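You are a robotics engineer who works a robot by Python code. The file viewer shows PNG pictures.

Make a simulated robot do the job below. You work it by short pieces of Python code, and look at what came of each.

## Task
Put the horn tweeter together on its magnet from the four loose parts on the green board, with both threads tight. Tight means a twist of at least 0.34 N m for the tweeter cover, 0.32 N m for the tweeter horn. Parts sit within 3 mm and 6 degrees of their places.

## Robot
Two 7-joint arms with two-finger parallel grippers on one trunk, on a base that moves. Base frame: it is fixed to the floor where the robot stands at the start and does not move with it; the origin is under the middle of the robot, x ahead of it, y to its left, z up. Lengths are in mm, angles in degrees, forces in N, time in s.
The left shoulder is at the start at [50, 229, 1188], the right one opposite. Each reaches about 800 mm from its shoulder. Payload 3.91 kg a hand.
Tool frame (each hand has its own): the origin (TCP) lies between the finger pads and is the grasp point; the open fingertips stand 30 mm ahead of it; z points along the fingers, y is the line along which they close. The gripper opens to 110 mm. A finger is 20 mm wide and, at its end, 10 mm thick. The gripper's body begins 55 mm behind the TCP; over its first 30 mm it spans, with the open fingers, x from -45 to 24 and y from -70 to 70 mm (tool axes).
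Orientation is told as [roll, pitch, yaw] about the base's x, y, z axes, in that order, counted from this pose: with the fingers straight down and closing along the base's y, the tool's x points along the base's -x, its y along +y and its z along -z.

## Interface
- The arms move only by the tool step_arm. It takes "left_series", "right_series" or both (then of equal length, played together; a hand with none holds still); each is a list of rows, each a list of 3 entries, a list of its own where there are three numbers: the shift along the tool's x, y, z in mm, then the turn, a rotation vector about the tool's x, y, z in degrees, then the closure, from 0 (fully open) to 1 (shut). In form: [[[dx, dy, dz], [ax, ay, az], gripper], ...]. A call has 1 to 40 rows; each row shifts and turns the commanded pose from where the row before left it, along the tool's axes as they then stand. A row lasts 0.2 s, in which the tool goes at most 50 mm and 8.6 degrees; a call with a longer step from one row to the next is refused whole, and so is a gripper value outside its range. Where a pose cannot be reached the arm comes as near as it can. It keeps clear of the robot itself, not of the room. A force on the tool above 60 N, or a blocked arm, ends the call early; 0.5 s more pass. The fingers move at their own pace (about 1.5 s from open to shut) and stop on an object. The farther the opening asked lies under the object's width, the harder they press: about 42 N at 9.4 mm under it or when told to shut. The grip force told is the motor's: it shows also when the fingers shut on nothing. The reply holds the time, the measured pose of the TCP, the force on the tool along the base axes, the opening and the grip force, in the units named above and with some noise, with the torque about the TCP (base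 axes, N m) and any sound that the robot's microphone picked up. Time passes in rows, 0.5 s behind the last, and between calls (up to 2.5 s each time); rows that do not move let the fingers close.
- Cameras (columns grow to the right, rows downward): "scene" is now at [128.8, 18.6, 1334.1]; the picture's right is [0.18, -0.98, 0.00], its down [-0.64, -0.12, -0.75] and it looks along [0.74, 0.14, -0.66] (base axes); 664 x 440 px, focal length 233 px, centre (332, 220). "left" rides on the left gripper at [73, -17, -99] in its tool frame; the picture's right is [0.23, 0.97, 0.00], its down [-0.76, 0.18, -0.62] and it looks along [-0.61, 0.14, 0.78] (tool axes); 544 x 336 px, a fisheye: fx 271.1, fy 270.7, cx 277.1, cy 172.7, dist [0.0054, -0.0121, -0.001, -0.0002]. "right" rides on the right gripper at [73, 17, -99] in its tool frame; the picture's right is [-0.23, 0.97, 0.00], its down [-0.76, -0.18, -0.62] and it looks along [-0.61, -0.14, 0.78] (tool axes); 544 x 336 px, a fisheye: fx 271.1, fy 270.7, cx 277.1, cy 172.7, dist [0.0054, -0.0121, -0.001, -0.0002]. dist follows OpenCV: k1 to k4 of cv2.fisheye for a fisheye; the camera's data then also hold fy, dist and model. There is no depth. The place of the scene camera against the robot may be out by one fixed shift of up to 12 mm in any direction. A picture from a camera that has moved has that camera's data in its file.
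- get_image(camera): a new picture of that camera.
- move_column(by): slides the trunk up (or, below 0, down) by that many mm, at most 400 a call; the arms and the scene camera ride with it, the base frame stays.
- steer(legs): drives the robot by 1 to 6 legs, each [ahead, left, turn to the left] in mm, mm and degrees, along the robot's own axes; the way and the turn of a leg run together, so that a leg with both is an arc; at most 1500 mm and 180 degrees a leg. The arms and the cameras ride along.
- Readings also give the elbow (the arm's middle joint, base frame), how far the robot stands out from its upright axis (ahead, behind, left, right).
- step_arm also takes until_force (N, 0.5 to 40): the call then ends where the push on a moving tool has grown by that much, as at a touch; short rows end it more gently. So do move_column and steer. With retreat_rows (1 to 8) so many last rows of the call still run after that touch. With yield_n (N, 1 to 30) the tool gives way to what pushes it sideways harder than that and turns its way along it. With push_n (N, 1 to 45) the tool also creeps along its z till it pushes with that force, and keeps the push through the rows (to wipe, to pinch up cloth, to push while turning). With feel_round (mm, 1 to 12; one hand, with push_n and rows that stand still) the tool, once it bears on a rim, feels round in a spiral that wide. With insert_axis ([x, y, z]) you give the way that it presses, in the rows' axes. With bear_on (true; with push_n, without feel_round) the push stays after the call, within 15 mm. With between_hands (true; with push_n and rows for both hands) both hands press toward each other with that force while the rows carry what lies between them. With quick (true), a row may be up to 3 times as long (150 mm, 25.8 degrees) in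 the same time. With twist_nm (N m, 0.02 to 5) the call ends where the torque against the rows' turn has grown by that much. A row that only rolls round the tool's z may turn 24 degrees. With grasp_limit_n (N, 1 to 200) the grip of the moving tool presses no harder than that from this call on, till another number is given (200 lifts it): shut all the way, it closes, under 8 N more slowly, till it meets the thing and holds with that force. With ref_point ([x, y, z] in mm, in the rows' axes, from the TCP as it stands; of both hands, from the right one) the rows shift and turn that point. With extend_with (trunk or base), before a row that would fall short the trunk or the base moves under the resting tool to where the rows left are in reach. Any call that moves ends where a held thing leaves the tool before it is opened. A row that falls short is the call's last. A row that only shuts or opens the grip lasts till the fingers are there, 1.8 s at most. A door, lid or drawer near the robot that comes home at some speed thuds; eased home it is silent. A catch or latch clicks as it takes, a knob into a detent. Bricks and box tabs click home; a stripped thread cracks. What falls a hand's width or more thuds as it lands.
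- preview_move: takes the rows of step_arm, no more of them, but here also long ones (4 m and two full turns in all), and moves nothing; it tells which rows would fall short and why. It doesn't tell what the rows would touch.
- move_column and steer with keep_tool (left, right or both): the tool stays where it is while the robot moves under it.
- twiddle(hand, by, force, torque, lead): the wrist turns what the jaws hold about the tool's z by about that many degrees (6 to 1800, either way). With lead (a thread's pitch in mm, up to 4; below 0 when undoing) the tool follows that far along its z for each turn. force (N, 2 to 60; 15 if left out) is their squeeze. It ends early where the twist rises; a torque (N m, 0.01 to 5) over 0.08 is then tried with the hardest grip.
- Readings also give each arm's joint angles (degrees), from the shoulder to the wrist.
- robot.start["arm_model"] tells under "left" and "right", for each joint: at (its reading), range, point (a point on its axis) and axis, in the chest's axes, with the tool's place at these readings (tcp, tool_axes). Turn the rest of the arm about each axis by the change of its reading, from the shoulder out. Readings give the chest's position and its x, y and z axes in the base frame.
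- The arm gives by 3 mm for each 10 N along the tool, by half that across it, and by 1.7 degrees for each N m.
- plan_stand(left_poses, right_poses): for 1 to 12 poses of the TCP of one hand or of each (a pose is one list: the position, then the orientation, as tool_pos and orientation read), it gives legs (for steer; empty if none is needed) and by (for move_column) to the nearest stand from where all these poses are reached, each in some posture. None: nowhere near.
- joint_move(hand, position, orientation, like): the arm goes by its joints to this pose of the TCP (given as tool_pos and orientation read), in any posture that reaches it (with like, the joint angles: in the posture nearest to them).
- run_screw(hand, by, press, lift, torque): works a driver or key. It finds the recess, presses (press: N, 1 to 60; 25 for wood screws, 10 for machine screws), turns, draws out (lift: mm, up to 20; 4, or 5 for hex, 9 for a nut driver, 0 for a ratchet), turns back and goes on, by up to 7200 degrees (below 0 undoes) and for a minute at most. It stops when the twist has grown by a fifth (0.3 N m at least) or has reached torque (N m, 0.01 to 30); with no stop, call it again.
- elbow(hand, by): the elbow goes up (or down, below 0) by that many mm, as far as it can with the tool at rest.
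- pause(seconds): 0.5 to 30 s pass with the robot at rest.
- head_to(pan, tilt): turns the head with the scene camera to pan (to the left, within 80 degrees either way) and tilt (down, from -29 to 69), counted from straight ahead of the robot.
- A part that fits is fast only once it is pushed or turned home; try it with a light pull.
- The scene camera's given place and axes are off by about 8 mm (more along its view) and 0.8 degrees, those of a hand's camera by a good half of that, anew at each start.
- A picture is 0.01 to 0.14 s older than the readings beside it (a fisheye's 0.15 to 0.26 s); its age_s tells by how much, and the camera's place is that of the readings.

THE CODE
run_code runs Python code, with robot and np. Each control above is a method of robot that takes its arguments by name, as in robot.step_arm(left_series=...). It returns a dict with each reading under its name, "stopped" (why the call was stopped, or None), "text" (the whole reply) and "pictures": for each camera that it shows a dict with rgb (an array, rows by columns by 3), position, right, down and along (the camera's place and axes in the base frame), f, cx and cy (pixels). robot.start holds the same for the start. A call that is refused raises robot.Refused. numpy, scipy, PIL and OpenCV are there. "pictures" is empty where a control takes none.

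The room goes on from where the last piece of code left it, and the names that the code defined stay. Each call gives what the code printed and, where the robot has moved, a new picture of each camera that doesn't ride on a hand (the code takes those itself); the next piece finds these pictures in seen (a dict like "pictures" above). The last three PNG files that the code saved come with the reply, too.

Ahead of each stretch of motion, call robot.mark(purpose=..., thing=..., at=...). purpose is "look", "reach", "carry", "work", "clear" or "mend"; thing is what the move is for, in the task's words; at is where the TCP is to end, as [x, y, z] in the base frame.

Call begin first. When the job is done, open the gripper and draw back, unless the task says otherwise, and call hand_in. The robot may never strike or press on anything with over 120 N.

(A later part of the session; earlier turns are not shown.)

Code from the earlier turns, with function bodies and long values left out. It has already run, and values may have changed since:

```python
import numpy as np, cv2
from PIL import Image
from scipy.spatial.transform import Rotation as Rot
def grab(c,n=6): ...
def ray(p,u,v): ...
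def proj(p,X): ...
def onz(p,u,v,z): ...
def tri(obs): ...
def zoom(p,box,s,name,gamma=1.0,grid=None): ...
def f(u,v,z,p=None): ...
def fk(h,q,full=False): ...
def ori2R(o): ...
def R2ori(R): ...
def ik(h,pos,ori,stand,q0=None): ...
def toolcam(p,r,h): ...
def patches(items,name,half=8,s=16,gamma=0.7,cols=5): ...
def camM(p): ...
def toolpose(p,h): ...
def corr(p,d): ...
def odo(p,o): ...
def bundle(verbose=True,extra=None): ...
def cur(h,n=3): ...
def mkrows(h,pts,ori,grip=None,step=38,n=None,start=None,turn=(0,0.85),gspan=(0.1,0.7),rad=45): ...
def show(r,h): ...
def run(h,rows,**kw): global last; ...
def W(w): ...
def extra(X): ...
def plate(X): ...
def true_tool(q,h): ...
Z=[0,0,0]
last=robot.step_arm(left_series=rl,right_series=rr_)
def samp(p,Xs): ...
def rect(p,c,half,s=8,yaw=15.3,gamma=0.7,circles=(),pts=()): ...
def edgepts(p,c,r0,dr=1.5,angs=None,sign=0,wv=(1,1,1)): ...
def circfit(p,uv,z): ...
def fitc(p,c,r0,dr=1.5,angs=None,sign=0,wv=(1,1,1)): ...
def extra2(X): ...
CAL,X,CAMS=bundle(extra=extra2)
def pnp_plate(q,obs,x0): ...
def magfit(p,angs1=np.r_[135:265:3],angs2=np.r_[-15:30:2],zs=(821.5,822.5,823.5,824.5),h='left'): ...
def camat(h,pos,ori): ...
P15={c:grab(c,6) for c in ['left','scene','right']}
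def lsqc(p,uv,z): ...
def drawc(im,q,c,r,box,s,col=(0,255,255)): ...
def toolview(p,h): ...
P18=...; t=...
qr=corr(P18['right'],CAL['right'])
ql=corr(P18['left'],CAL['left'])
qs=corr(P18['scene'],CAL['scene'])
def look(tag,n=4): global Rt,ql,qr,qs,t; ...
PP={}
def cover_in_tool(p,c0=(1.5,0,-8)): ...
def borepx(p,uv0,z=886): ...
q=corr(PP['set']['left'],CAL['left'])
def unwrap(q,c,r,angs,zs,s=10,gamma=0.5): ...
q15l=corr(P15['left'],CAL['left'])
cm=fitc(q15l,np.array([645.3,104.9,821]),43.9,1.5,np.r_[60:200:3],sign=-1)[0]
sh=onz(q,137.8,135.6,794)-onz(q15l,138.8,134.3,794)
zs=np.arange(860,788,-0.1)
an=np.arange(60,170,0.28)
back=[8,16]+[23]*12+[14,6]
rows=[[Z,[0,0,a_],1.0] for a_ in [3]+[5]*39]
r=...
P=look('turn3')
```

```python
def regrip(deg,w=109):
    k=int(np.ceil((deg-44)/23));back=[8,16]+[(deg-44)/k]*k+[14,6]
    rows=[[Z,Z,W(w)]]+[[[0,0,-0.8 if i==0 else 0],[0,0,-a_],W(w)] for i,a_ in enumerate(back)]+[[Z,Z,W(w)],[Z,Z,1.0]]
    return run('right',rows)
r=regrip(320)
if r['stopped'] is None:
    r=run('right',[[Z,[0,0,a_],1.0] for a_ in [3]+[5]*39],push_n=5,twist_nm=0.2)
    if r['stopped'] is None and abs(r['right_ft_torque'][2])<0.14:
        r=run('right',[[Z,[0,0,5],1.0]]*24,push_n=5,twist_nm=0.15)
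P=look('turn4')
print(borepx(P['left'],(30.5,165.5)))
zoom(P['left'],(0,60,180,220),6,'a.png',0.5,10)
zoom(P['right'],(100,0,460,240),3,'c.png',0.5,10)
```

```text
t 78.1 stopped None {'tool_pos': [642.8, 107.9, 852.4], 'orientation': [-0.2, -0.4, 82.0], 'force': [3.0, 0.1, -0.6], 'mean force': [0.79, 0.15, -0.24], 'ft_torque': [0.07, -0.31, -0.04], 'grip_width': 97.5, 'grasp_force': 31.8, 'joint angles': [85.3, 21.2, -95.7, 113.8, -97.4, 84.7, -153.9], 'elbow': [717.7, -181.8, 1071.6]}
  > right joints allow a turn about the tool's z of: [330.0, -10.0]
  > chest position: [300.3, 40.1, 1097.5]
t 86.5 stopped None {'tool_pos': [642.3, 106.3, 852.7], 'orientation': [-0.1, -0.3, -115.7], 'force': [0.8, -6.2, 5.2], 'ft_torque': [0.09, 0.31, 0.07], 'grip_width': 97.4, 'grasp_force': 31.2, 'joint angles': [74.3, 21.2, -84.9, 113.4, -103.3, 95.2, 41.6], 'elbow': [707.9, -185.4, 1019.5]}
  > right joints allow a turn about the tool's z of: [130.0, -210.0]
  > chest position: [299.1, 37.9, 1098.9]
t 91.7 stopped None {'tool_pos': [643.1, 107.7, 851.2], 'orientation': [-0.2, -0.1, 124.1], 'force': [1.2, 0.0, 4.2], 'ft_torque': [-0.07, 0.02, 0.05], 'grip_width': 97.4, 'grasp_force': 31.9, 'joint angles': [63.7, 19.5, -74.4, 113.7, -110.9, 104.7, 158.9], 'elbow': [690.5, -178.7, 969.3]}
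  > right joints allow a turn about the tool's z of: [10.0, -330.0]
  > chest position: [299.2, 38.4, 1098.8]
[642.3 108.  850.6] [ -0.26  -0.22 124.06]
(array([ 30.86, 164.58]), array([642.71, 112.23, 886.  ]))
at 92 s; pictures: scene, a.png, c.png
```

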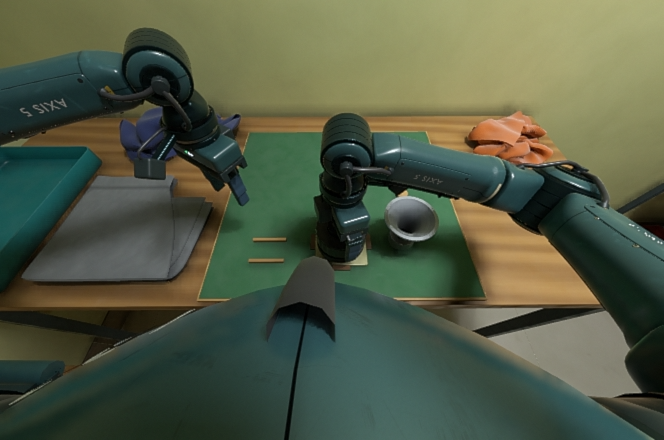

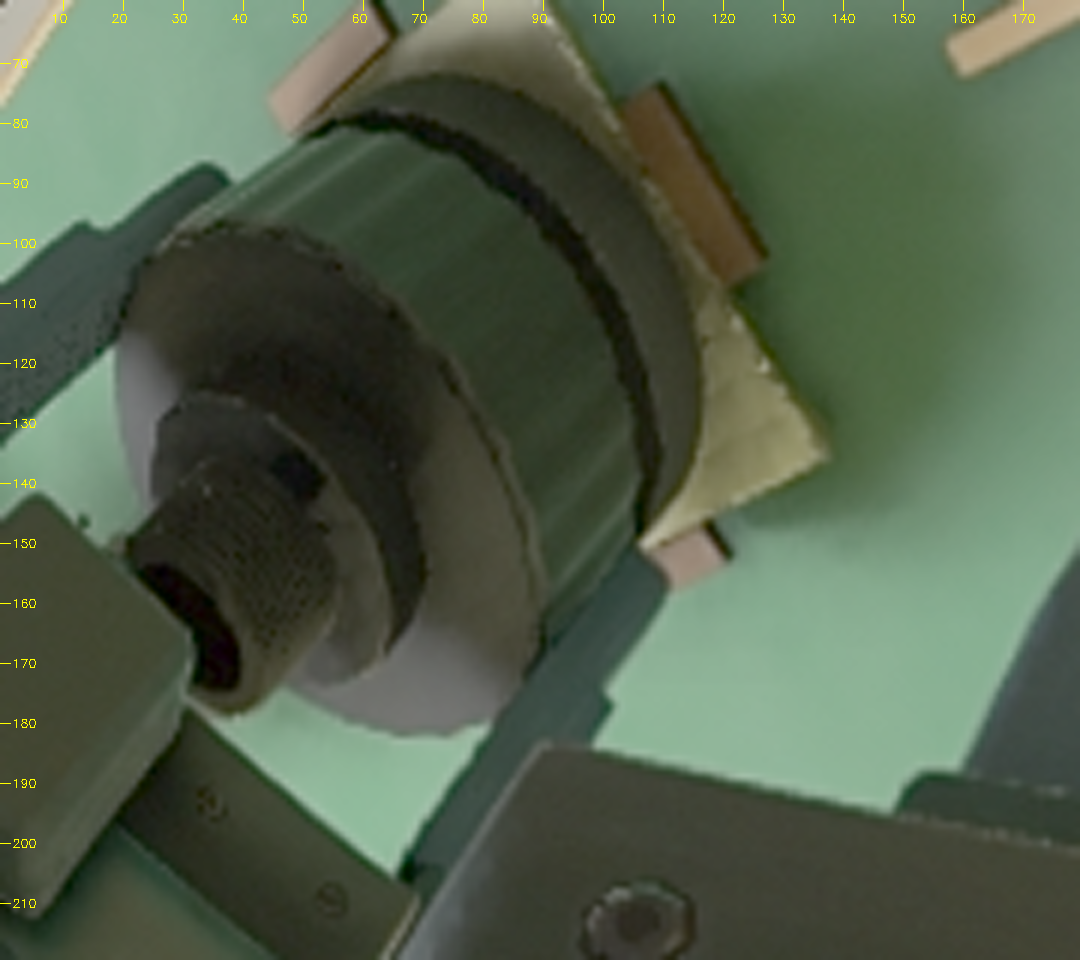

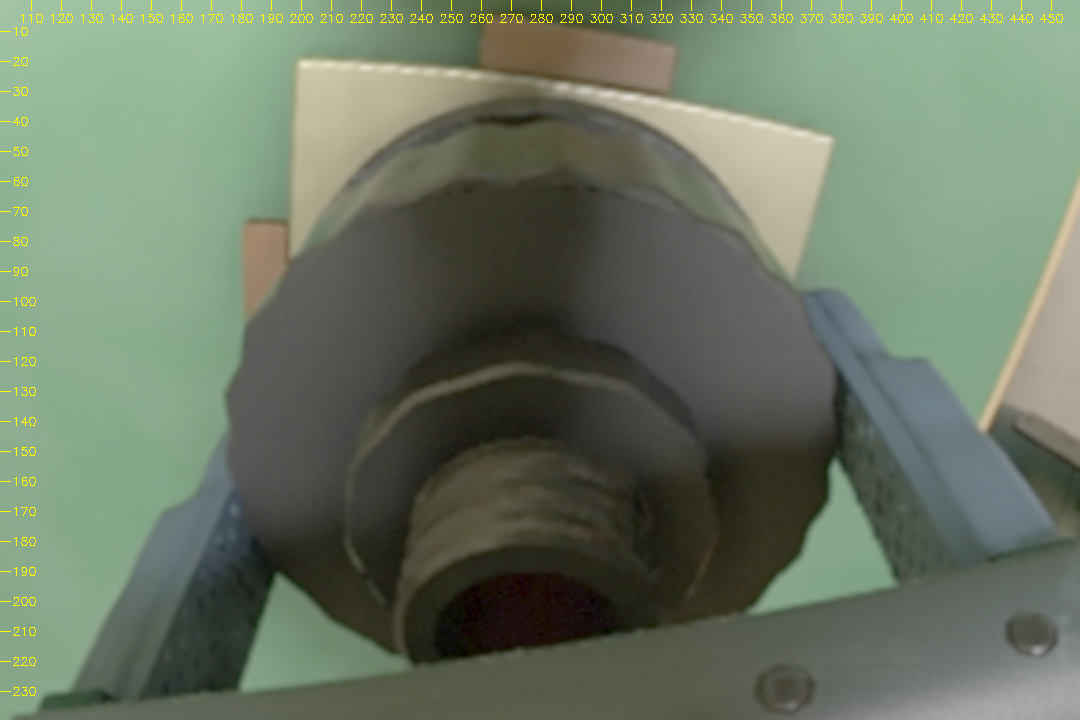

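```python
def regrip(deg,w=109,up=2.0,dx=0,dy=0):
    k=int(np.ceil((deg-44)/23));back=[8,16]+[(deg-44)/k]*k+[14,6]
    rows=[[Z,Z,W(w)]]+[[[0,0,-up if i==0 else 0],[0,0,-a_],W(w)] for i,a_ in enumerate(back)]
    rows[-1][0]=[dx,dy,0]
    rows+=[[Z,Z,W(w)],[Z,Z,1.0]]
    return run('right',rows)
r=regrip(318,up=4,dx=0.6)
if r['stopped'] is None:
    r=run('right',[[Z,[0,0,a_],1.0] for a_ in [3]+[5]*39],push_n=5,twist_nm=0.2)
    if r['stopped'] is None and abs(r['right_ft_torque'][2])<0.14:
        r=run('right',[[Z,[0,0,5],1.0]]*24,push_n=5,twist_nm=0.15)
P=look('turn5')
print(borepx(P['left'],(31.5,164)))
zoom(P['left'],(0,60,180,220),6,'a.png',0.5,10)
zoom(P['right'],(100,0,460,240),3,'c.png',0.5,10)
```

```text
t 96.8 stopped None {'tool_pos': [643.5, 106.8, 854.3], 'orientation': [-0.1, -0.2, 82.0], 'force': [1.6, 1.4, -0.6], 'mean force': [0.96, 0.16, 0.16], 'ft_torque': [0.01, 0.03, 0.04], 'grip_width': 96.9, 'grasp_force': 32.3, 'joint angles': [85.9, 21.3, -96.0, 113.9, -96.7, 84.6, -153.8], 'elbow': [717.8, -183.0, 1072.2]}
  > right joints allow a turn about the tool's z of: [330.0, -10.0]
  > chest position: [299.4, 39.7, 1096.5]
t 101.6 stopped stopped in row 22 (right hand): the torque grew by the amount asked; the commanded pose is now the measured one {'tool_pos': [643.4, 106.8, 853.8], 'orientation': [-0.1, -0.2, -15.5], 'force': [-0.5, 0.0, -0.8], 'ft_torque': [0.02, -0.1, -0.2], 'grip_width': 96.9, 'grasp_force': 32.3, 'joint angles': [81.3, 21.3, -91.6, 113.7, -99.4, 89.1, -57.0], 'elbow': [714.6, -183.6, 1051.5]}
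  > right joints allow a turn about the tool's z of: [230.0, -110.0]
  > chest position: [299.2, 39.6, 1096.5]
  > stopped in row 22 (right hand): the torque grew by the amount asked; the commanded pose is now the measured one
[642.4 107.6 852.1] [ -0.05  -0.12 -15.5 ]
(array([ 30.94, 163.72]), array([641.9 , 113.12, 886.  ]))
at 102 s; pictures: scene, a.png, c.png
```

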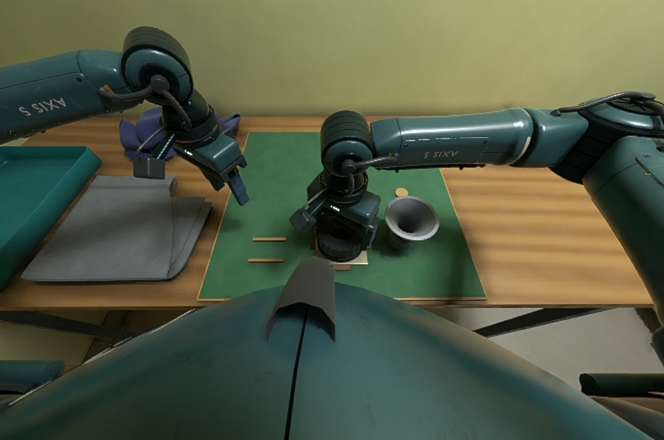

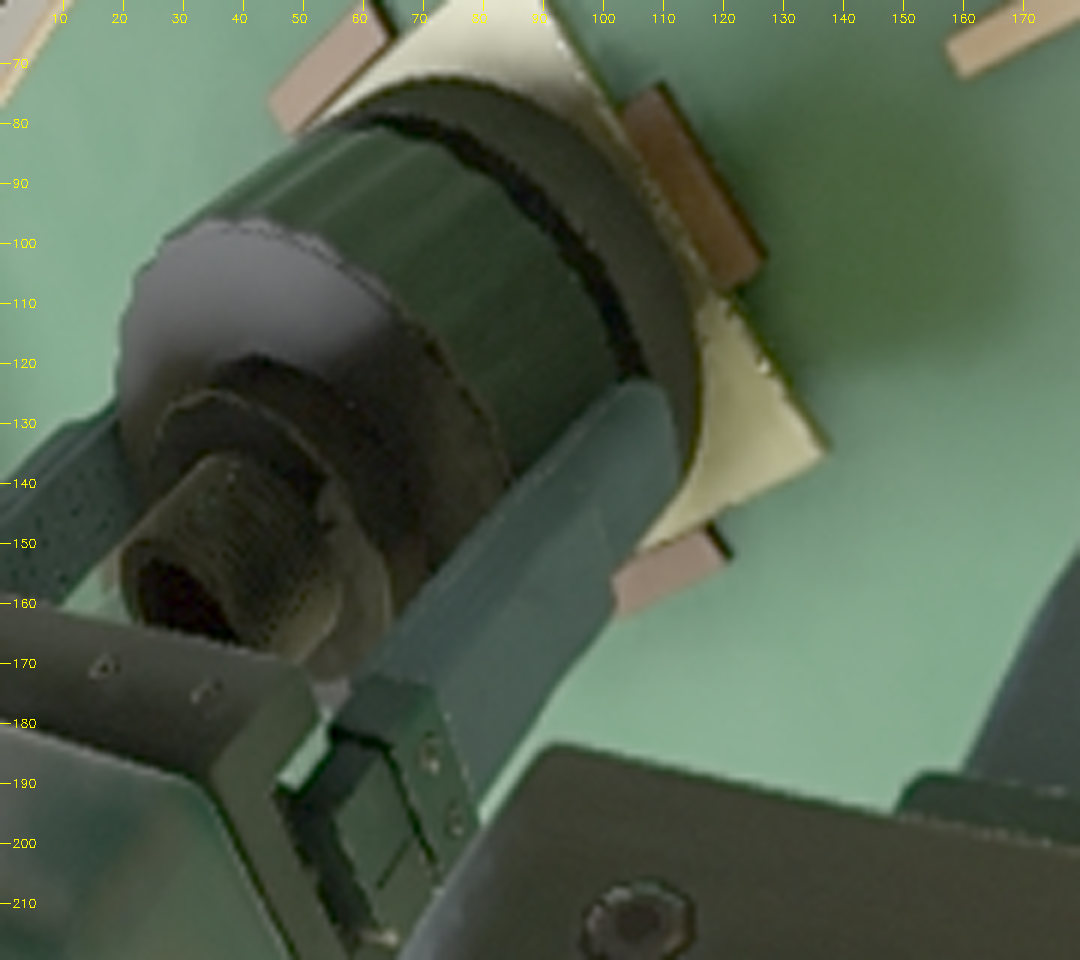

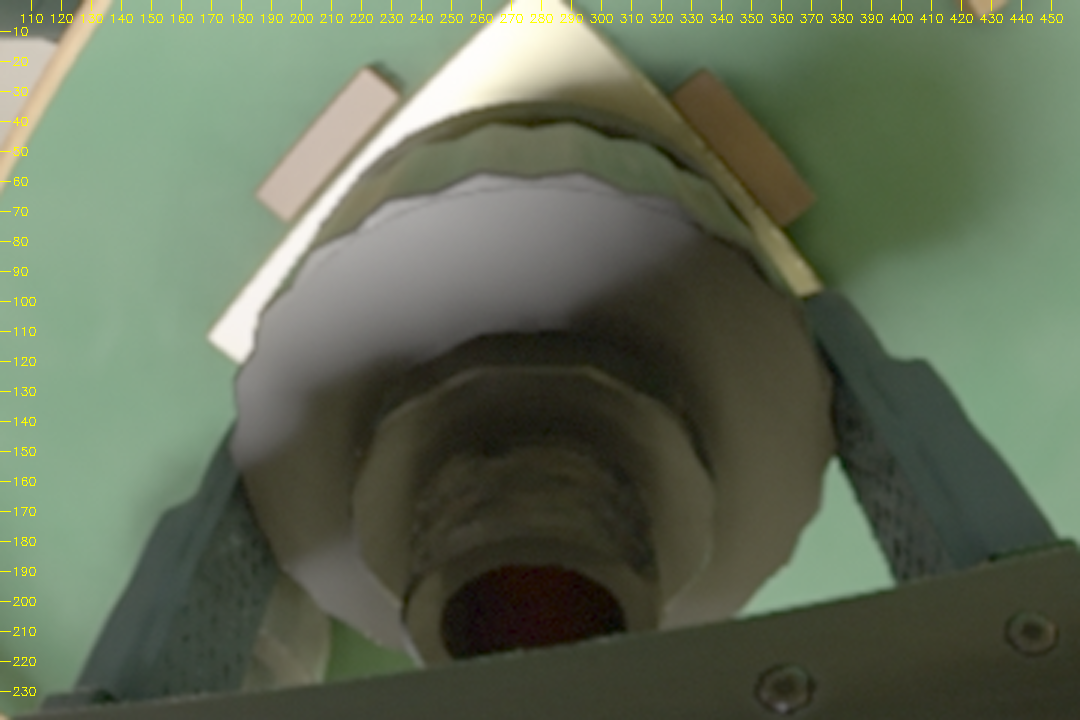

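```python
r=run('right',[[Z,[0,0,0.4],1.0]]*4+[[Z,Z,1.0]]*2,twist_nm=0.85)
```

```text
t 102.8 stopped None {'tool_pos': [643.4, 106.8, 853.8], 'orientation': [-0.1, -0.3, -16.1], 'force': [-0.6, 0.5, -0.7], 'mean force': [0.29, 0.38, 0.33], 'ft_torque': [-0.04, 0.0, 0.3], 'grip_width': 96.9, 'grasp_force': 32.1, 'joint angles': [81.3, 21.3, -91.5, 113.7, -99.5, 89.1, -56.2], 'elbow': [714.4, -184.7, 1050.3]}
  > right joints allow a turn about the tool's z of: [230.0, -110.0]
  > chest position: [299.2, 39.6, 1096.6]
at 103 s; pictures: scene
```

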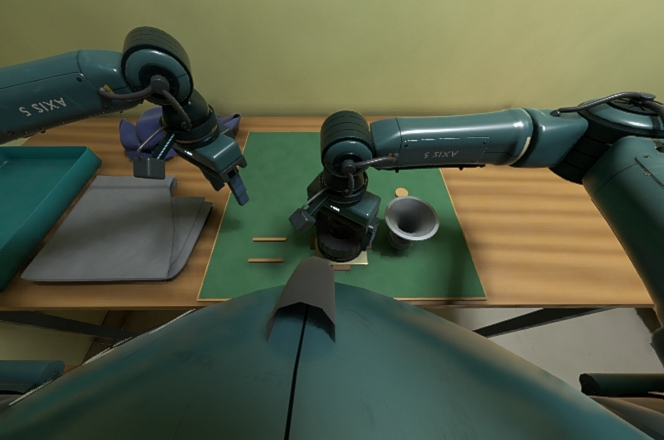

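```python
r=run('right',[[Z,[0,0,0.5],1.0]]*8+[[Z,Z,1.0]]*2,twist_nm=0.3)
P=look('tight1');zoom(P['right'],(100,0,460,240),3,'c.png',0.5,10)
```

```text
t 104.9 stopped None {'tool_pos': [643.4, 106.7, 853.8], 'orientation': [-0.1, -0.2, -20.0], 'force': [-0.2, 2.5, 0.4], 'mean force': [0.29, 3.2, -0.04], 'ft_torque': [-0.06, -0.02, 0.35], 'grip_width': 96.9, 'grasp_force': 32.3, 'joint angles': [81.1, 21.4, -91.3, 113.7, -99.6, 89.3, -52.5], 'elbow': [714.4, -184.7, 1050.3]}
  > right joints allow a turn about the tool's z of: [230.0, -120.0]
  > chest position: [299.2, 39.8, 1096.6]
[644.  106.6 854.1] [  0.02  -0.2  -20.02]
at 105 s; pictures: scene, c.png
```

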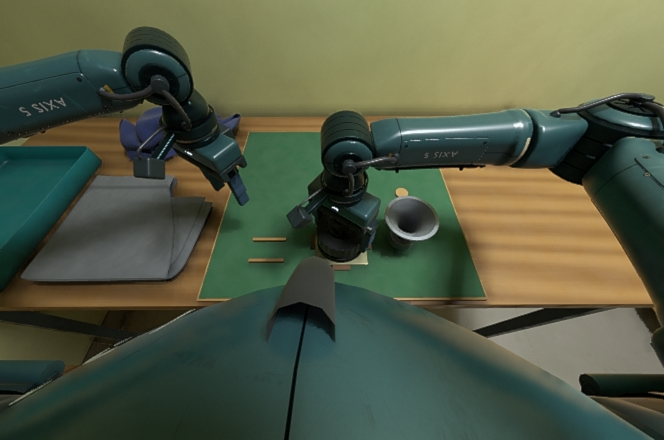

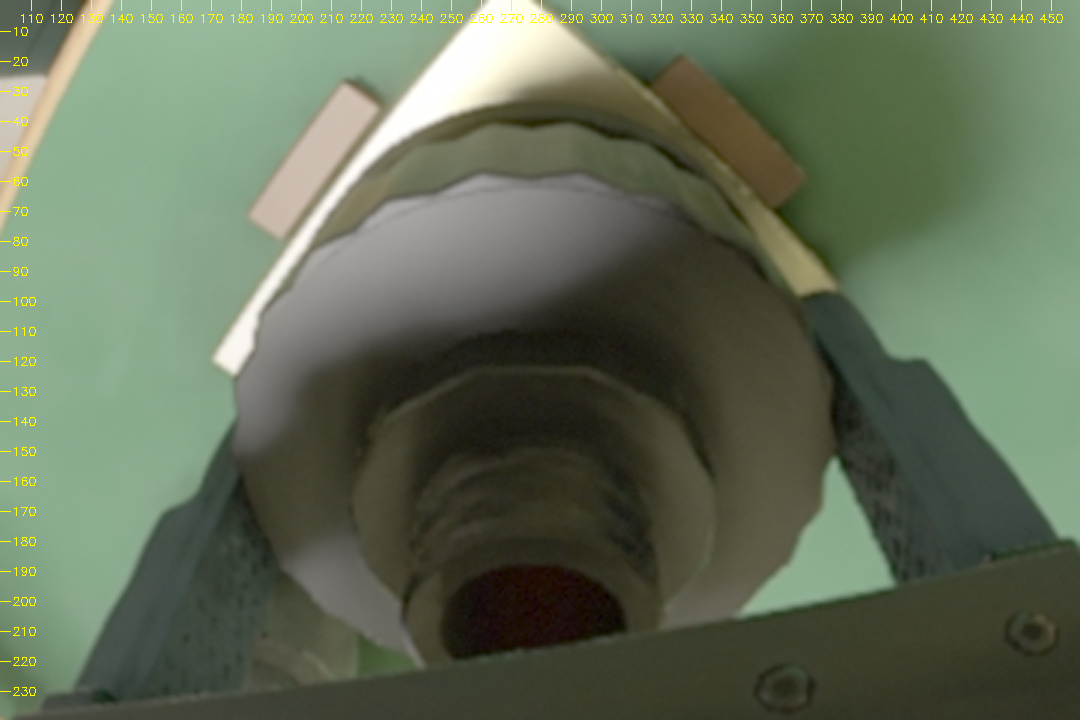

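```python
r=run('right',[[Z,[0,0,1.0],1.0]]*12+[[Z,Z,1.0]]*2,twist_nm=0.28)
P=look('tight2');zoom(P['right'],(100,0,460,240),3,'c.png',0.5,10);zoom(P['left'],(0,60,180,220),6,'a.png',0.5,10)
```

```text
t 109.8 stopped None {'tool_pos': [644.1, 107.5, 853.4], 'orientation': [0.0, -0.3, -31.8], 'force': [-1.7, -1.1, 0.3], 'mean force': [-1.89, -1.15, -0.37], 'ft_torque': [0.0, -0.05, 0.57], 'grip_width': 96.9, 'grasp_force': 31.8, 'joint angles': [80.5, 21.3, -90.7, 113.6, -99.9, 89.9, -40.9], 'elbow': [715.1, -186.6, 1047.7]}
  > right joints allow a turn about the tool's z of: [220.0, -130.0]
  > chest position: [299.0, 39.5, 1096.6]
[643.3 107.8 853.3] [ -0.12  -0.13 -31.81]
at 110 s; pictures: scene, c.png, a.png
```

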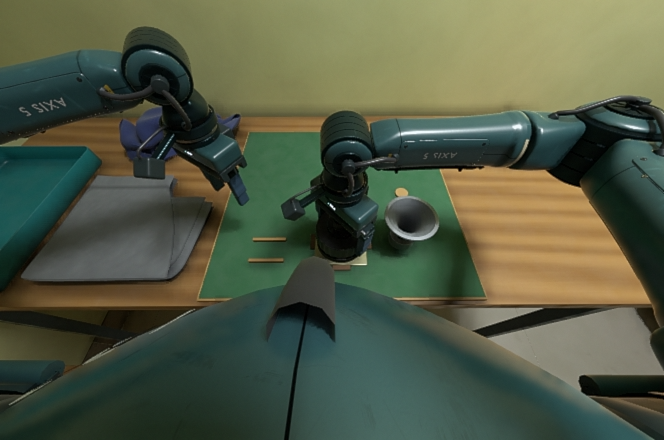

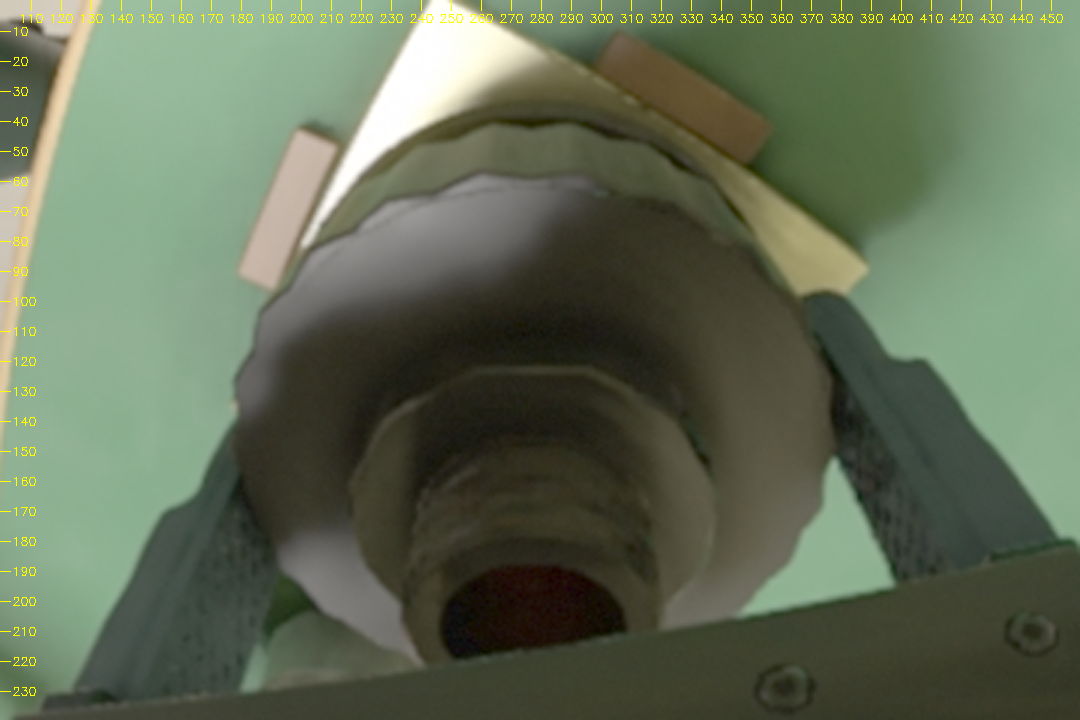

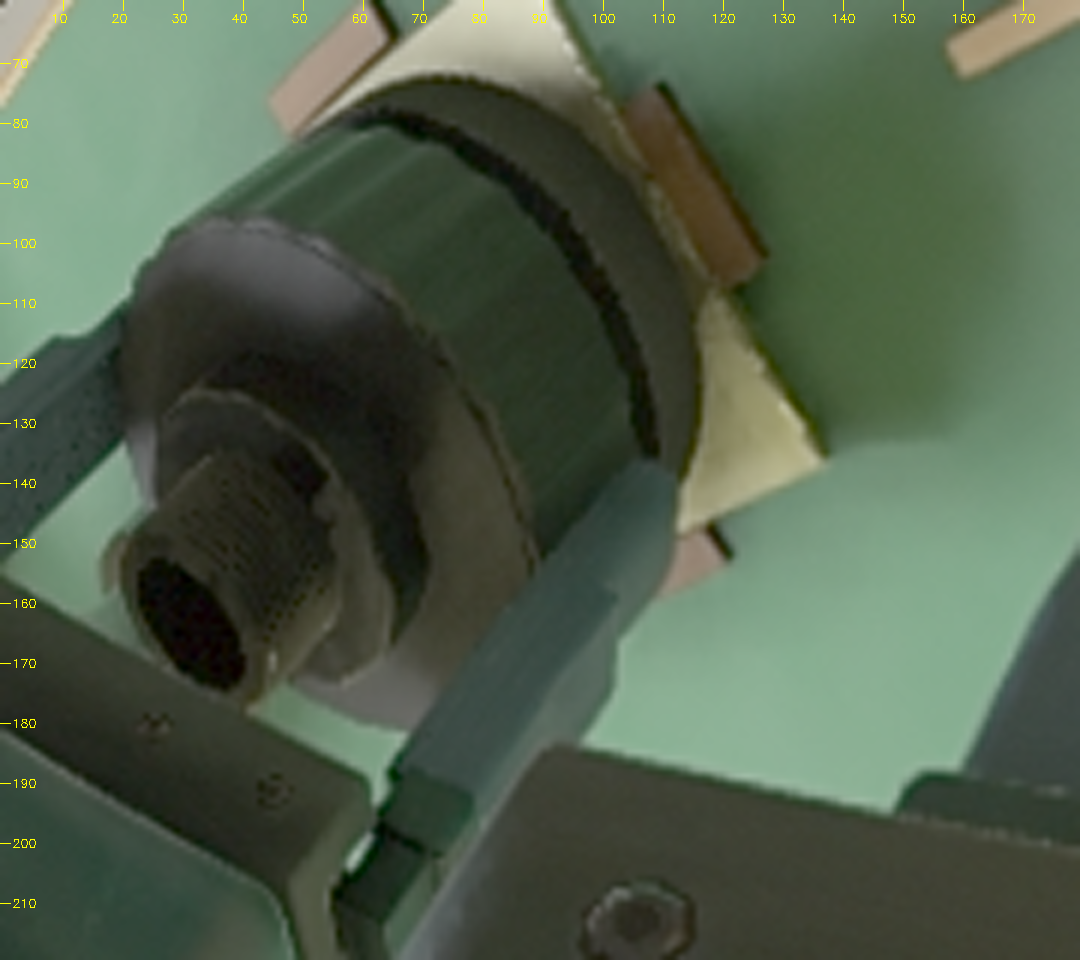

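```python
qt=cover_in_tool(P['right'],(2.5,0,-8))
AX=np.array([643.5,107.3])
robot.mark(purpose='clear',thing='tweeter cover',at=[643.5,107.3,930])
t0=(t+np.array(last['right_tool_pos']))/2
run('right',[[Z,Z,0.0]])
robot.mark(purpose='reach',thing='tweeter horn',at=[685.3,-13.8,880])
t,Rt=cur('right');t0=(t+np.array(last['right_tool_pos']))/2;Rn=Rot.from_matrix(np.array([Rt,ori2R(last['right_orientation'])])).mean().as_matrix()
rows=mkrows('right',[[t0[0],t0[1],945],[685.3,-13.8,945],[685.3,-13.8,914]],[0,0,35],rad=30,turn=(0.25,0.95),start=(t0,Rn),n=14)
print(max(abs(r_[1][2]) for r_ in rows),robot.preview_move(right_series=rows)['text'])
```

```text
top [ 4.48 -1.08 -9.   50.56  0.71]
 top [ 3.78 -0.91 -8.   50.09  0.7 ]
 top [ 3.07 -0.73 -7.   49.63  0.69]
 bore (array([ 5.29883993, -1.19220911, 25.        ]), np.float64(12.619653368423606), np.float64(0.09192291099216199), 58)
 bore (array([ 4.25377093, -0.93338642, 26.        ]), np.float64(12.446506991558048), np.float64(0.09074215501602723), 58)
 bore (array([ 3.20043024, -0.68401534, 27.        ]), np.float64(12.267803172020502), np.float64(0.08997643943606004), 58)
t 110.7 stopped None {'tool_pos': [643.9, 107.4, 852.6], 'orientation': [-0.1, -0.2, -32.8], 'force': [0.3, 0.0, 0.3], 'mean force': [-0.76, -0.45, 0.03], 'ft_torque': [0.03, 0.02, 0.0], 'grip_width': 109.9, 'grasp_force': 0.0, 'joint angles': [80.4, 21.3, -90.7, 113.6, -99.9, 90.0, -39.9], 'elbow': [714.1, -187.9, 1047.1]}
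  > right joints allow a turn about the tool's z of: [220.0, -130.0]
  > chest position: [299.2, 39.6, 1096.6]
10.313 every row is in reach
at 111 s; pictures: scene
```

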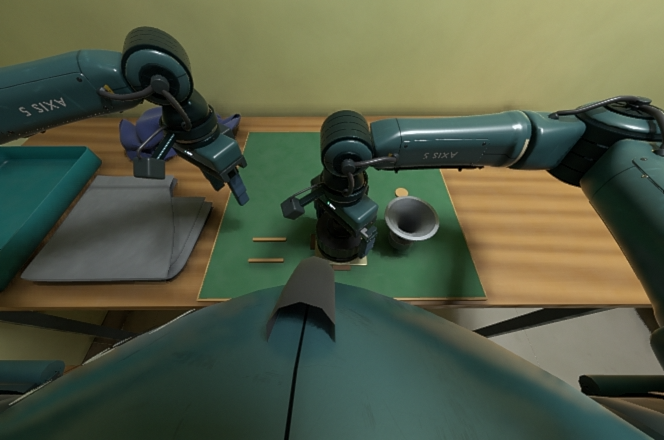

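```python
rows=mkrows('right',[[t0[0],t0[1],945],[685.3,-13.8,945],[685.3,-13.8,914]],[0,0,25],rad=30,turn=(0.25,0.95),start=(t0,Rn))
run('right',rows)
P=look('hornhover',6)
for z in [868,870,872,874]: print(fitc(qr,onz(qr,*proj(qr,[685.3,-13.8,872])[0],z),49.7+(872-z)*0.35,3,sign=-1))
zoom(P['right'],(130,0,544,220),3,'c.png',0.8,10);zoom(P['left'],(0,60,180,220),6,'a.png',0.5,10);zoom(P['scene'],(305,195,380,275),12,'b.png',0.5,10)
```

```text
t 114.2 stopped None {'tool_pos': [685.5, -14.9, 914.2], 'orientation': [0.2, 0.0, 24.9], 'force': [0.2, 0.2, 0.1], 'ft_torque': [0.01, 0.0, 0.02], 'grip_width': 109.9, 'grasp_force': 0.1, 'joint angles': [82.9, 46.4, -80.7, 124.9, -91.6, 96.1, -111.8], 'elbow': [684.2, -313.4, 1071.0]}
  > right joints allow a turn about the tool's z of: [280.0, -60.0]
  > chest position: [299.2, 39.6, 1096.6]
[683.8 -14.  913.1] [ 0.09  0.06 24.85]
(array([686.2570736 , -13.60101764, 868.        ]), np.float64(50.27228706910222), np.float64(0.13477218496755228), 71)
(array([685.2251569 , -13.80527848, 870.        ]), np.float64(49.57966393272001), np.float64(0.1332946930960901), 71)
(array([684.18842044, -14.00669087, 872.        ]), np.float64(48.88280190144109), np.float64(0.1286596216398337), 71)
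(array([683.15526563, -14.21512528, 874.        ]), np.float64(48.18862351770284), np.float64(0.13336290262662231), 71)
at 114 s; pictures: scene, c.png, a.png, b.png
```

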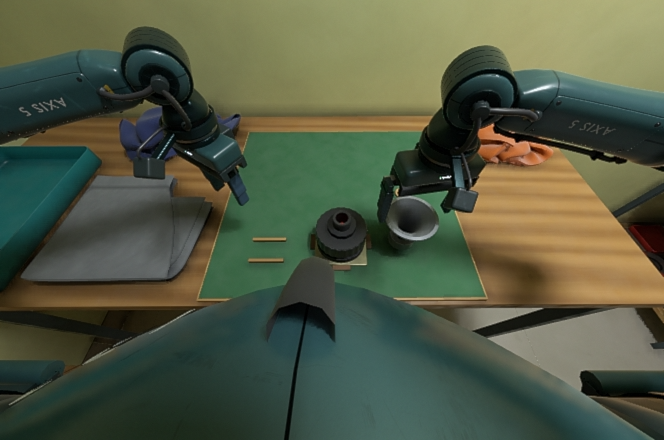

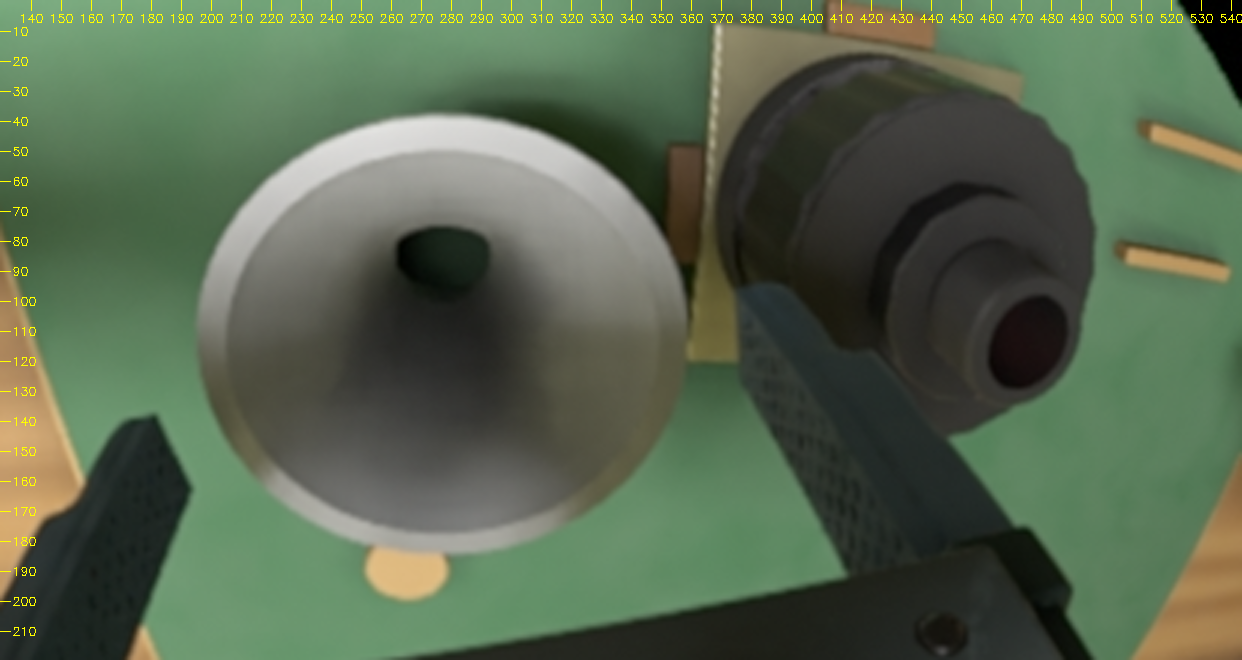

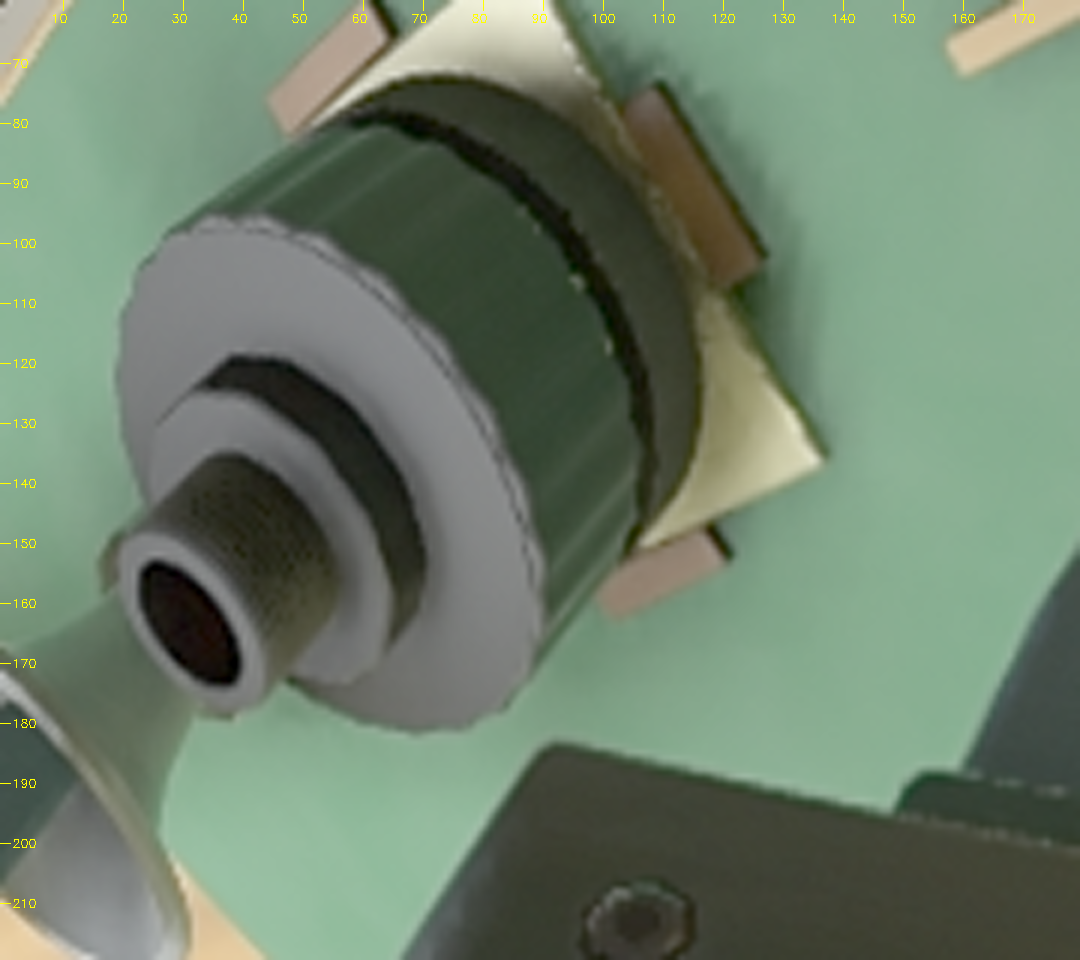

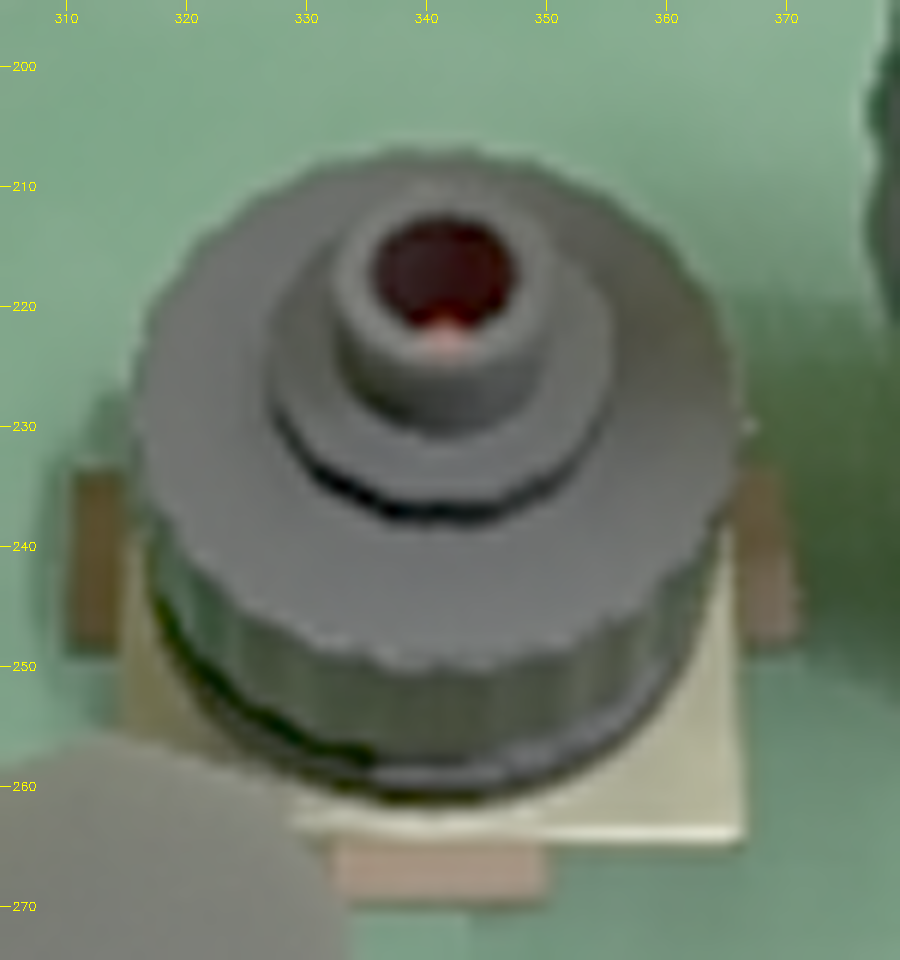

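```python
Rn=Rot.from_matrix(np.array([Rt,ori2R(last['right_orientation'])])).mean().as_matrix()
qh=qr;th=(t+np.array(last['right_tool_pos']))/2
run('right',mkrows('right',[t+[0.3,-0.1,-36]],[0,0,25],n=4,start=(t,Rn)))
P=look('horndown',6)
def horn_in_tool(p,zs=(-8,-7,-6,-5,-4)):
    qt=toolview(p,'right')
    for z in zs: print(' rim',fitc(qt,onz(qt,*proj(qt,[0.7,0,np.mean(zs)])[0],z),49.3*(99-z)/(99-np.mean(zs)),2.5,np.r_[40:325:3],sign=-1,wv=(1,-0.5,1)))
print('dz',th[2]-(t[2]+last['right_tool_pos'][2])/2)
horn_in_tool(PP['hornhover']['right'],(-44,-43,-42,-41,-40));horn_in_tool(P['right'])
zoom(P['right'],(100,0,460,240),3,'c.png',0.7,10)
```

```text
t 115.4 stopped None {'tool_pos': [683.9, -13.9, 878.0], 'orientation': [0.2, 0.1, 25.2], 'force': [-0.7, 0.0, 0.7], 'ft_torque': [-0.01, 0.01, 0.0], 'grip_width': 109.9, 'grasp_force': 0.1, 'joint angles': [78.9, 46.6, -83.6, 124.6, -97.2, 92.9, -112.7], 'elbow': [680.5, -315.2, 1055.0]}
  > right joints allow a turn about the tool's z of: [290.0, -60.0]
  > chest position: [299.2, 39.6, 1096.6]
[685.7 -14.9 878. ] [ 0.13 -0.04 25.24]
dz 35.64290322323495
 rim (array([  1.95654756,  -0.58830496, -44.        ]), np.float64(49.98195897290937), np.float64(0.10049570567551314), 95)
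 rim (array([  1.43914514,  -0.46314366, -43.        ]), np.float64(49.631486099410395), np.float64(0.10110538367703725), 95)
 rim (array([  0.92403824,  -0.33690989, -42.        ]), np.float64(49.28281560901539), np.float64(0.10120220234791333), 95)
 rim (array([  0.40758382,  -0.20951456, -41.        ]), np.float64(48.9322595508423), np.float64(0.09995115306760738), 95)
 rim (array([ -0.10716094,  -0.08379337, -40.        ]), np.float64(48.58288272568662), np.float64(0.10022599902731599), 95)
 rim (array([ 1.48519844,  0.50202825, -8.        ]), np.float64(50.18451817197215), np.float64(0.11170229495959916), 95)
 rim (array([ 0.81258431,  0.65874683, -7.        ]), np.float64(49.724871669296405), np.float64(0.10638477755284015), 95)
 rim (array([ 0.12883739,  0.81749323, -6.        ]), np.float64(49.257494764363024), np.float64(0.1038091159556771), 95)
 rim (array([-0.55166315,  0.97923931, -5.        ]), np.float64(48.79257760498119), np.float64(0.10299878046346578), 95)
 rim (array([-1.23592236,  1.14000904, -4.        ]), np.float64(48.32562976195107), np.float64(0.1021672575191559), 95)
at 115 s; pictures: scene, c.png
```

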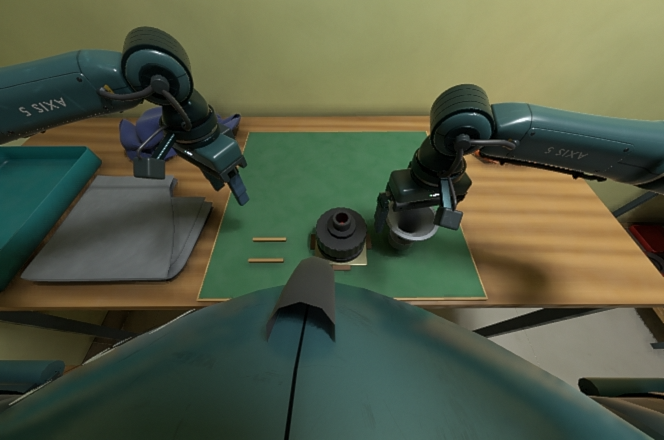

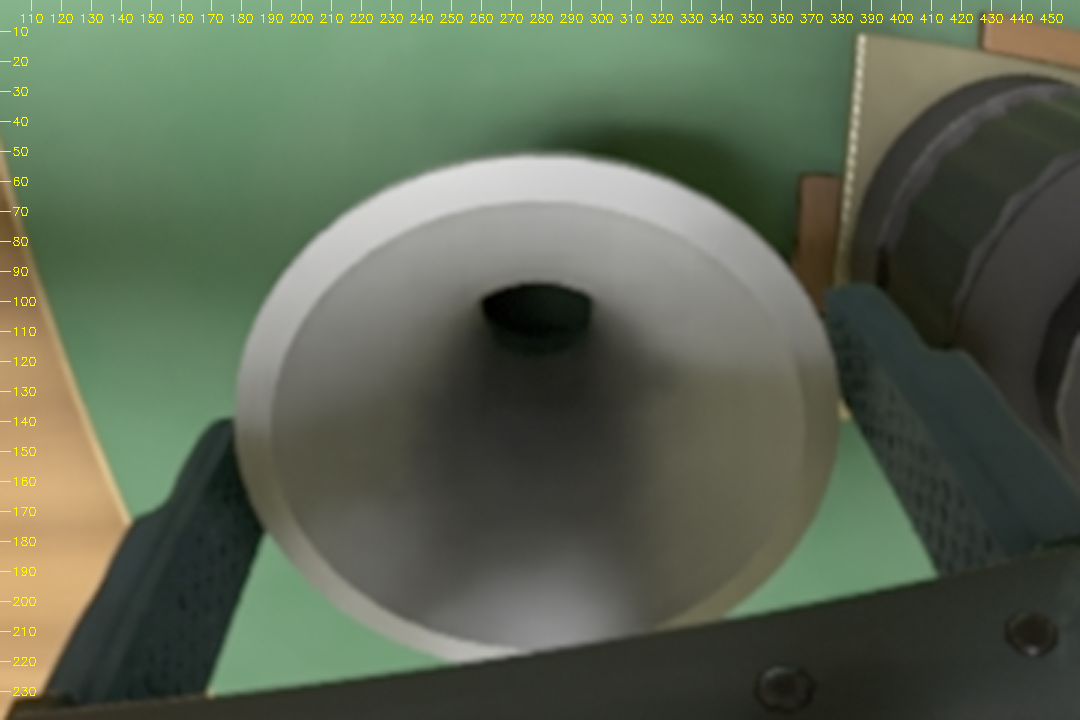

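```python
run('right',[[[0.35,0.45,0],Z,W(107)],[[0.35,0.45,0],Z,W(104)],[Z,Z,1.0],[Z,Z,1.0]],grasp_limit_n=32)
P=look('horngrip',6);horn_in_tool(P['right'],(-7,-6,-5))
zoom(P['right'],(100,0,460,240),3,'c.png',0.7,10)
for z in [877,879,881]:
    print('spigot by right',fitc(qh,onz(qh,472.5,113.5,z),11.7,2,sign=1))
    print('spigot by scene',fitc(qs,onz(qs,341.5,217.5,z),11.7,2.5,np.r_[-130:160:5],sign=1))
    print('spigot by left',fitc(ql,onz(ql,31.2,163.5,z),11.7,2,sign=1))
```

```text
t 116.8 stopped None {'tool_pos': [684.4, -13.5, 879.1], 'orientation': [0.2, 0.0, 25.3], 'force': [0.0, -0.1, 0.4], 'mean force': [0.34, -0.3, -0.26], 'ft_torque': [0.01, 0.03, 0.01], 'grip_width': 97.2, 'grasp_force': 28.3, 'joint angles': [78.9, 46.3, -83.6, 124.6, -97.2, 92.9, -112.6], 'elbow': [679.3, -316.7, 1054.0]}
  > right joints allow a turn about the tool's z of: [290.0, -60.0]
  > chest position: [299.2, 39.6, 1096.6]
[683.  -13.7 877.4] [ 0.14 -0.02 25.24]
 rim (array([ 2.5174515 , -0.77358093, -7.        ]), np.float64(50.871931707680915), np.float64(0.10192931062449873), 95)
 rim (array([ 1.81612997, -0.60311181, -6.        ]), np.float64(50.388812948116346), np.float64(0.10886716551411979), 95)
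 rim (array([ 1.11991777, -0.42945535, -5.        ]), np.float64(49.913956652949125), np.float64(0.1107404814313), 95)
spigot by right (array([644.11787736, 108.89906595, 877.        ]), np.float64(11.779630231168097), np.float64(0.04947368120537199), 72)
spigot by scene (array([645.77924747, 108.55479632, 877.        ]), np.float64(11.327847861108234), np.float64(0.09622462886723415), 58)
spigot by left (array([645.97793101, 100.11940604, 877.        ]), np.float64(12.059639656247727), np.float64(0.1126540330084298), 72)
spigot by right (array([643.63275573, 106.87567062, 879.        ]), np.float64(11.606999777052554), np.float64(0.047601699407971765), 72)
spigot by scene (array([644.4435943, 108.2953301, 879.       ]), np.float64(11.266224795154455), np.float64(0.08991283144780571), 58)
spigot by left (array([644.80523115, 103.4413152 , 879.        ]), np.float64(11.882046767359533), np.float64(0.11239087678699189), 72)
spigot by right (array([643.15051252, 104.85208891, 881.        ]), np.float64(11.433595656496836), np.float64(0.04900520471891756), 72)
spigot by scene (array([643.11211082, 108.0336263 , 881.        ]), np.float64(11.201303775146728), np.float64(0.0901452558980056), 58)
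spigot by left (array([643.62334416, 106.75667741, 881.        ]), np.float64(11.70807441267941), np.float64(0.10278449876828422), 72)
at 117 s; pictures: scene, c.png
```

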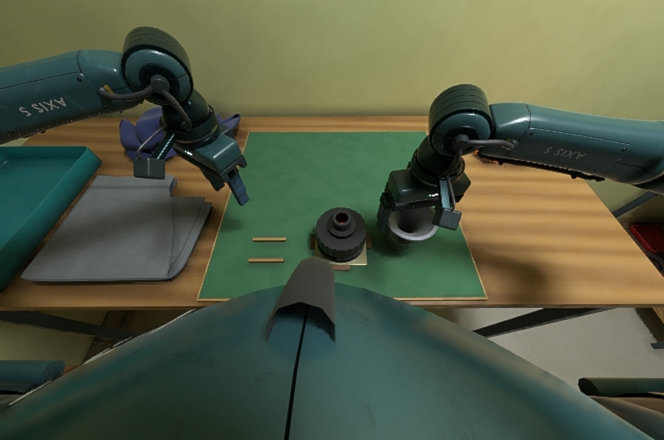

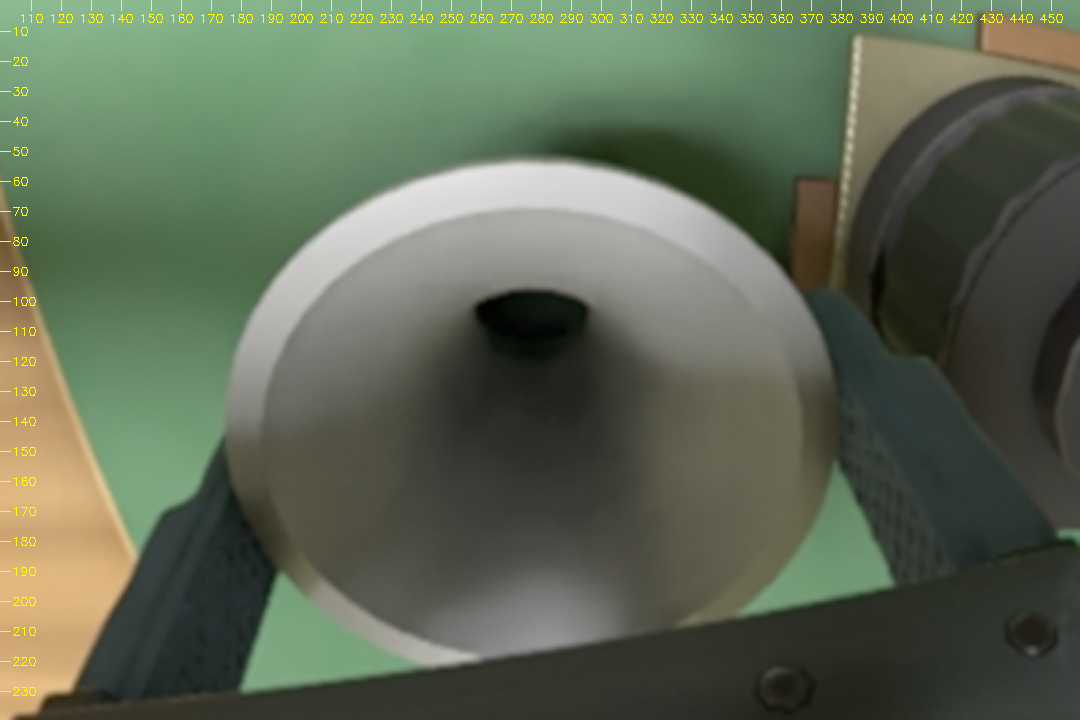

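```python
t0=(t+np.array(last['right_tool_pos']))/2;Rn=Rot.from_matrix(np.array([Rt,ori2R(last['right_orientation'])])).mean().as_matrix()
t0[:2]=[684.3,-13.8]
rows=mkrows('right',[[t0[0],t0[1],1000],[643.6,107.3,1000],[643.6,107.3,978]],[0,0,87],rad=35,turn=(0.15,0.95),start=(t0,Rn))
pv=robot.preview_move(right_series=rows)['text'];print(len(rows),pv)
if pv.startswith('every'):
    robot.mark(purpose='carry',thing='tweeter horn',at=[643.6,107.3,960])
    run('right',rows)
    P=look('hornover',6);horn_in_tool(P['right'],(-5,-4,-3))
    zoom(P['left'],(0,100,150,270),6,'a.png',0.5,10)
    zoom(P['scene'],(290,150,400,275),8,'b.png',0.6,10)
    zoom(P['right'],(100,0,460,240),3,'c.png',0.5,10)
```

```text
15 every row is in reach
t 120.3 stopped None {'tool_pos': [644.6, 108.3, 977.9], 'orientation': [-0.2, 0.1, 86.9], 'force': [0.4, -0.6, -0.6], 'ft_torque': [0.01, -0.03, -0.01], 'grip_width': 97.2, 'grasp_force': 27.9, 'joint angles': [93.2, 20.3, -79.8, 112.8, -82.9, 99.5, -158.5], 'elbow': [718.1, -178.3, 1116.4]}
  > right joints allow a turn about the tool's z of: [360.0, -10.0]
  > chest position: [299.2, 39.6, 1096.5]
[643.9 108.3 976.8] [-0.25  0.33 86.84]
 rim (array([-0.33928921, -0.18071852, -5.        ]), np.float64(49.031643868093056), np.float64(0.2806877549181408), 95)
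 rim (array([-1.03664622, -0.0476075 , -4.        ]), np.float64(48.562563519133896), np.float64(0.27866086811945223), 95)
 rim (array([-1.72438877,  0.11685845, -3.        ]), np.float64(48.10225495686521), np.float64(0.27539073631591293), 95)
at 120 s; pictures: scene, a.png, b.png, c.png
```

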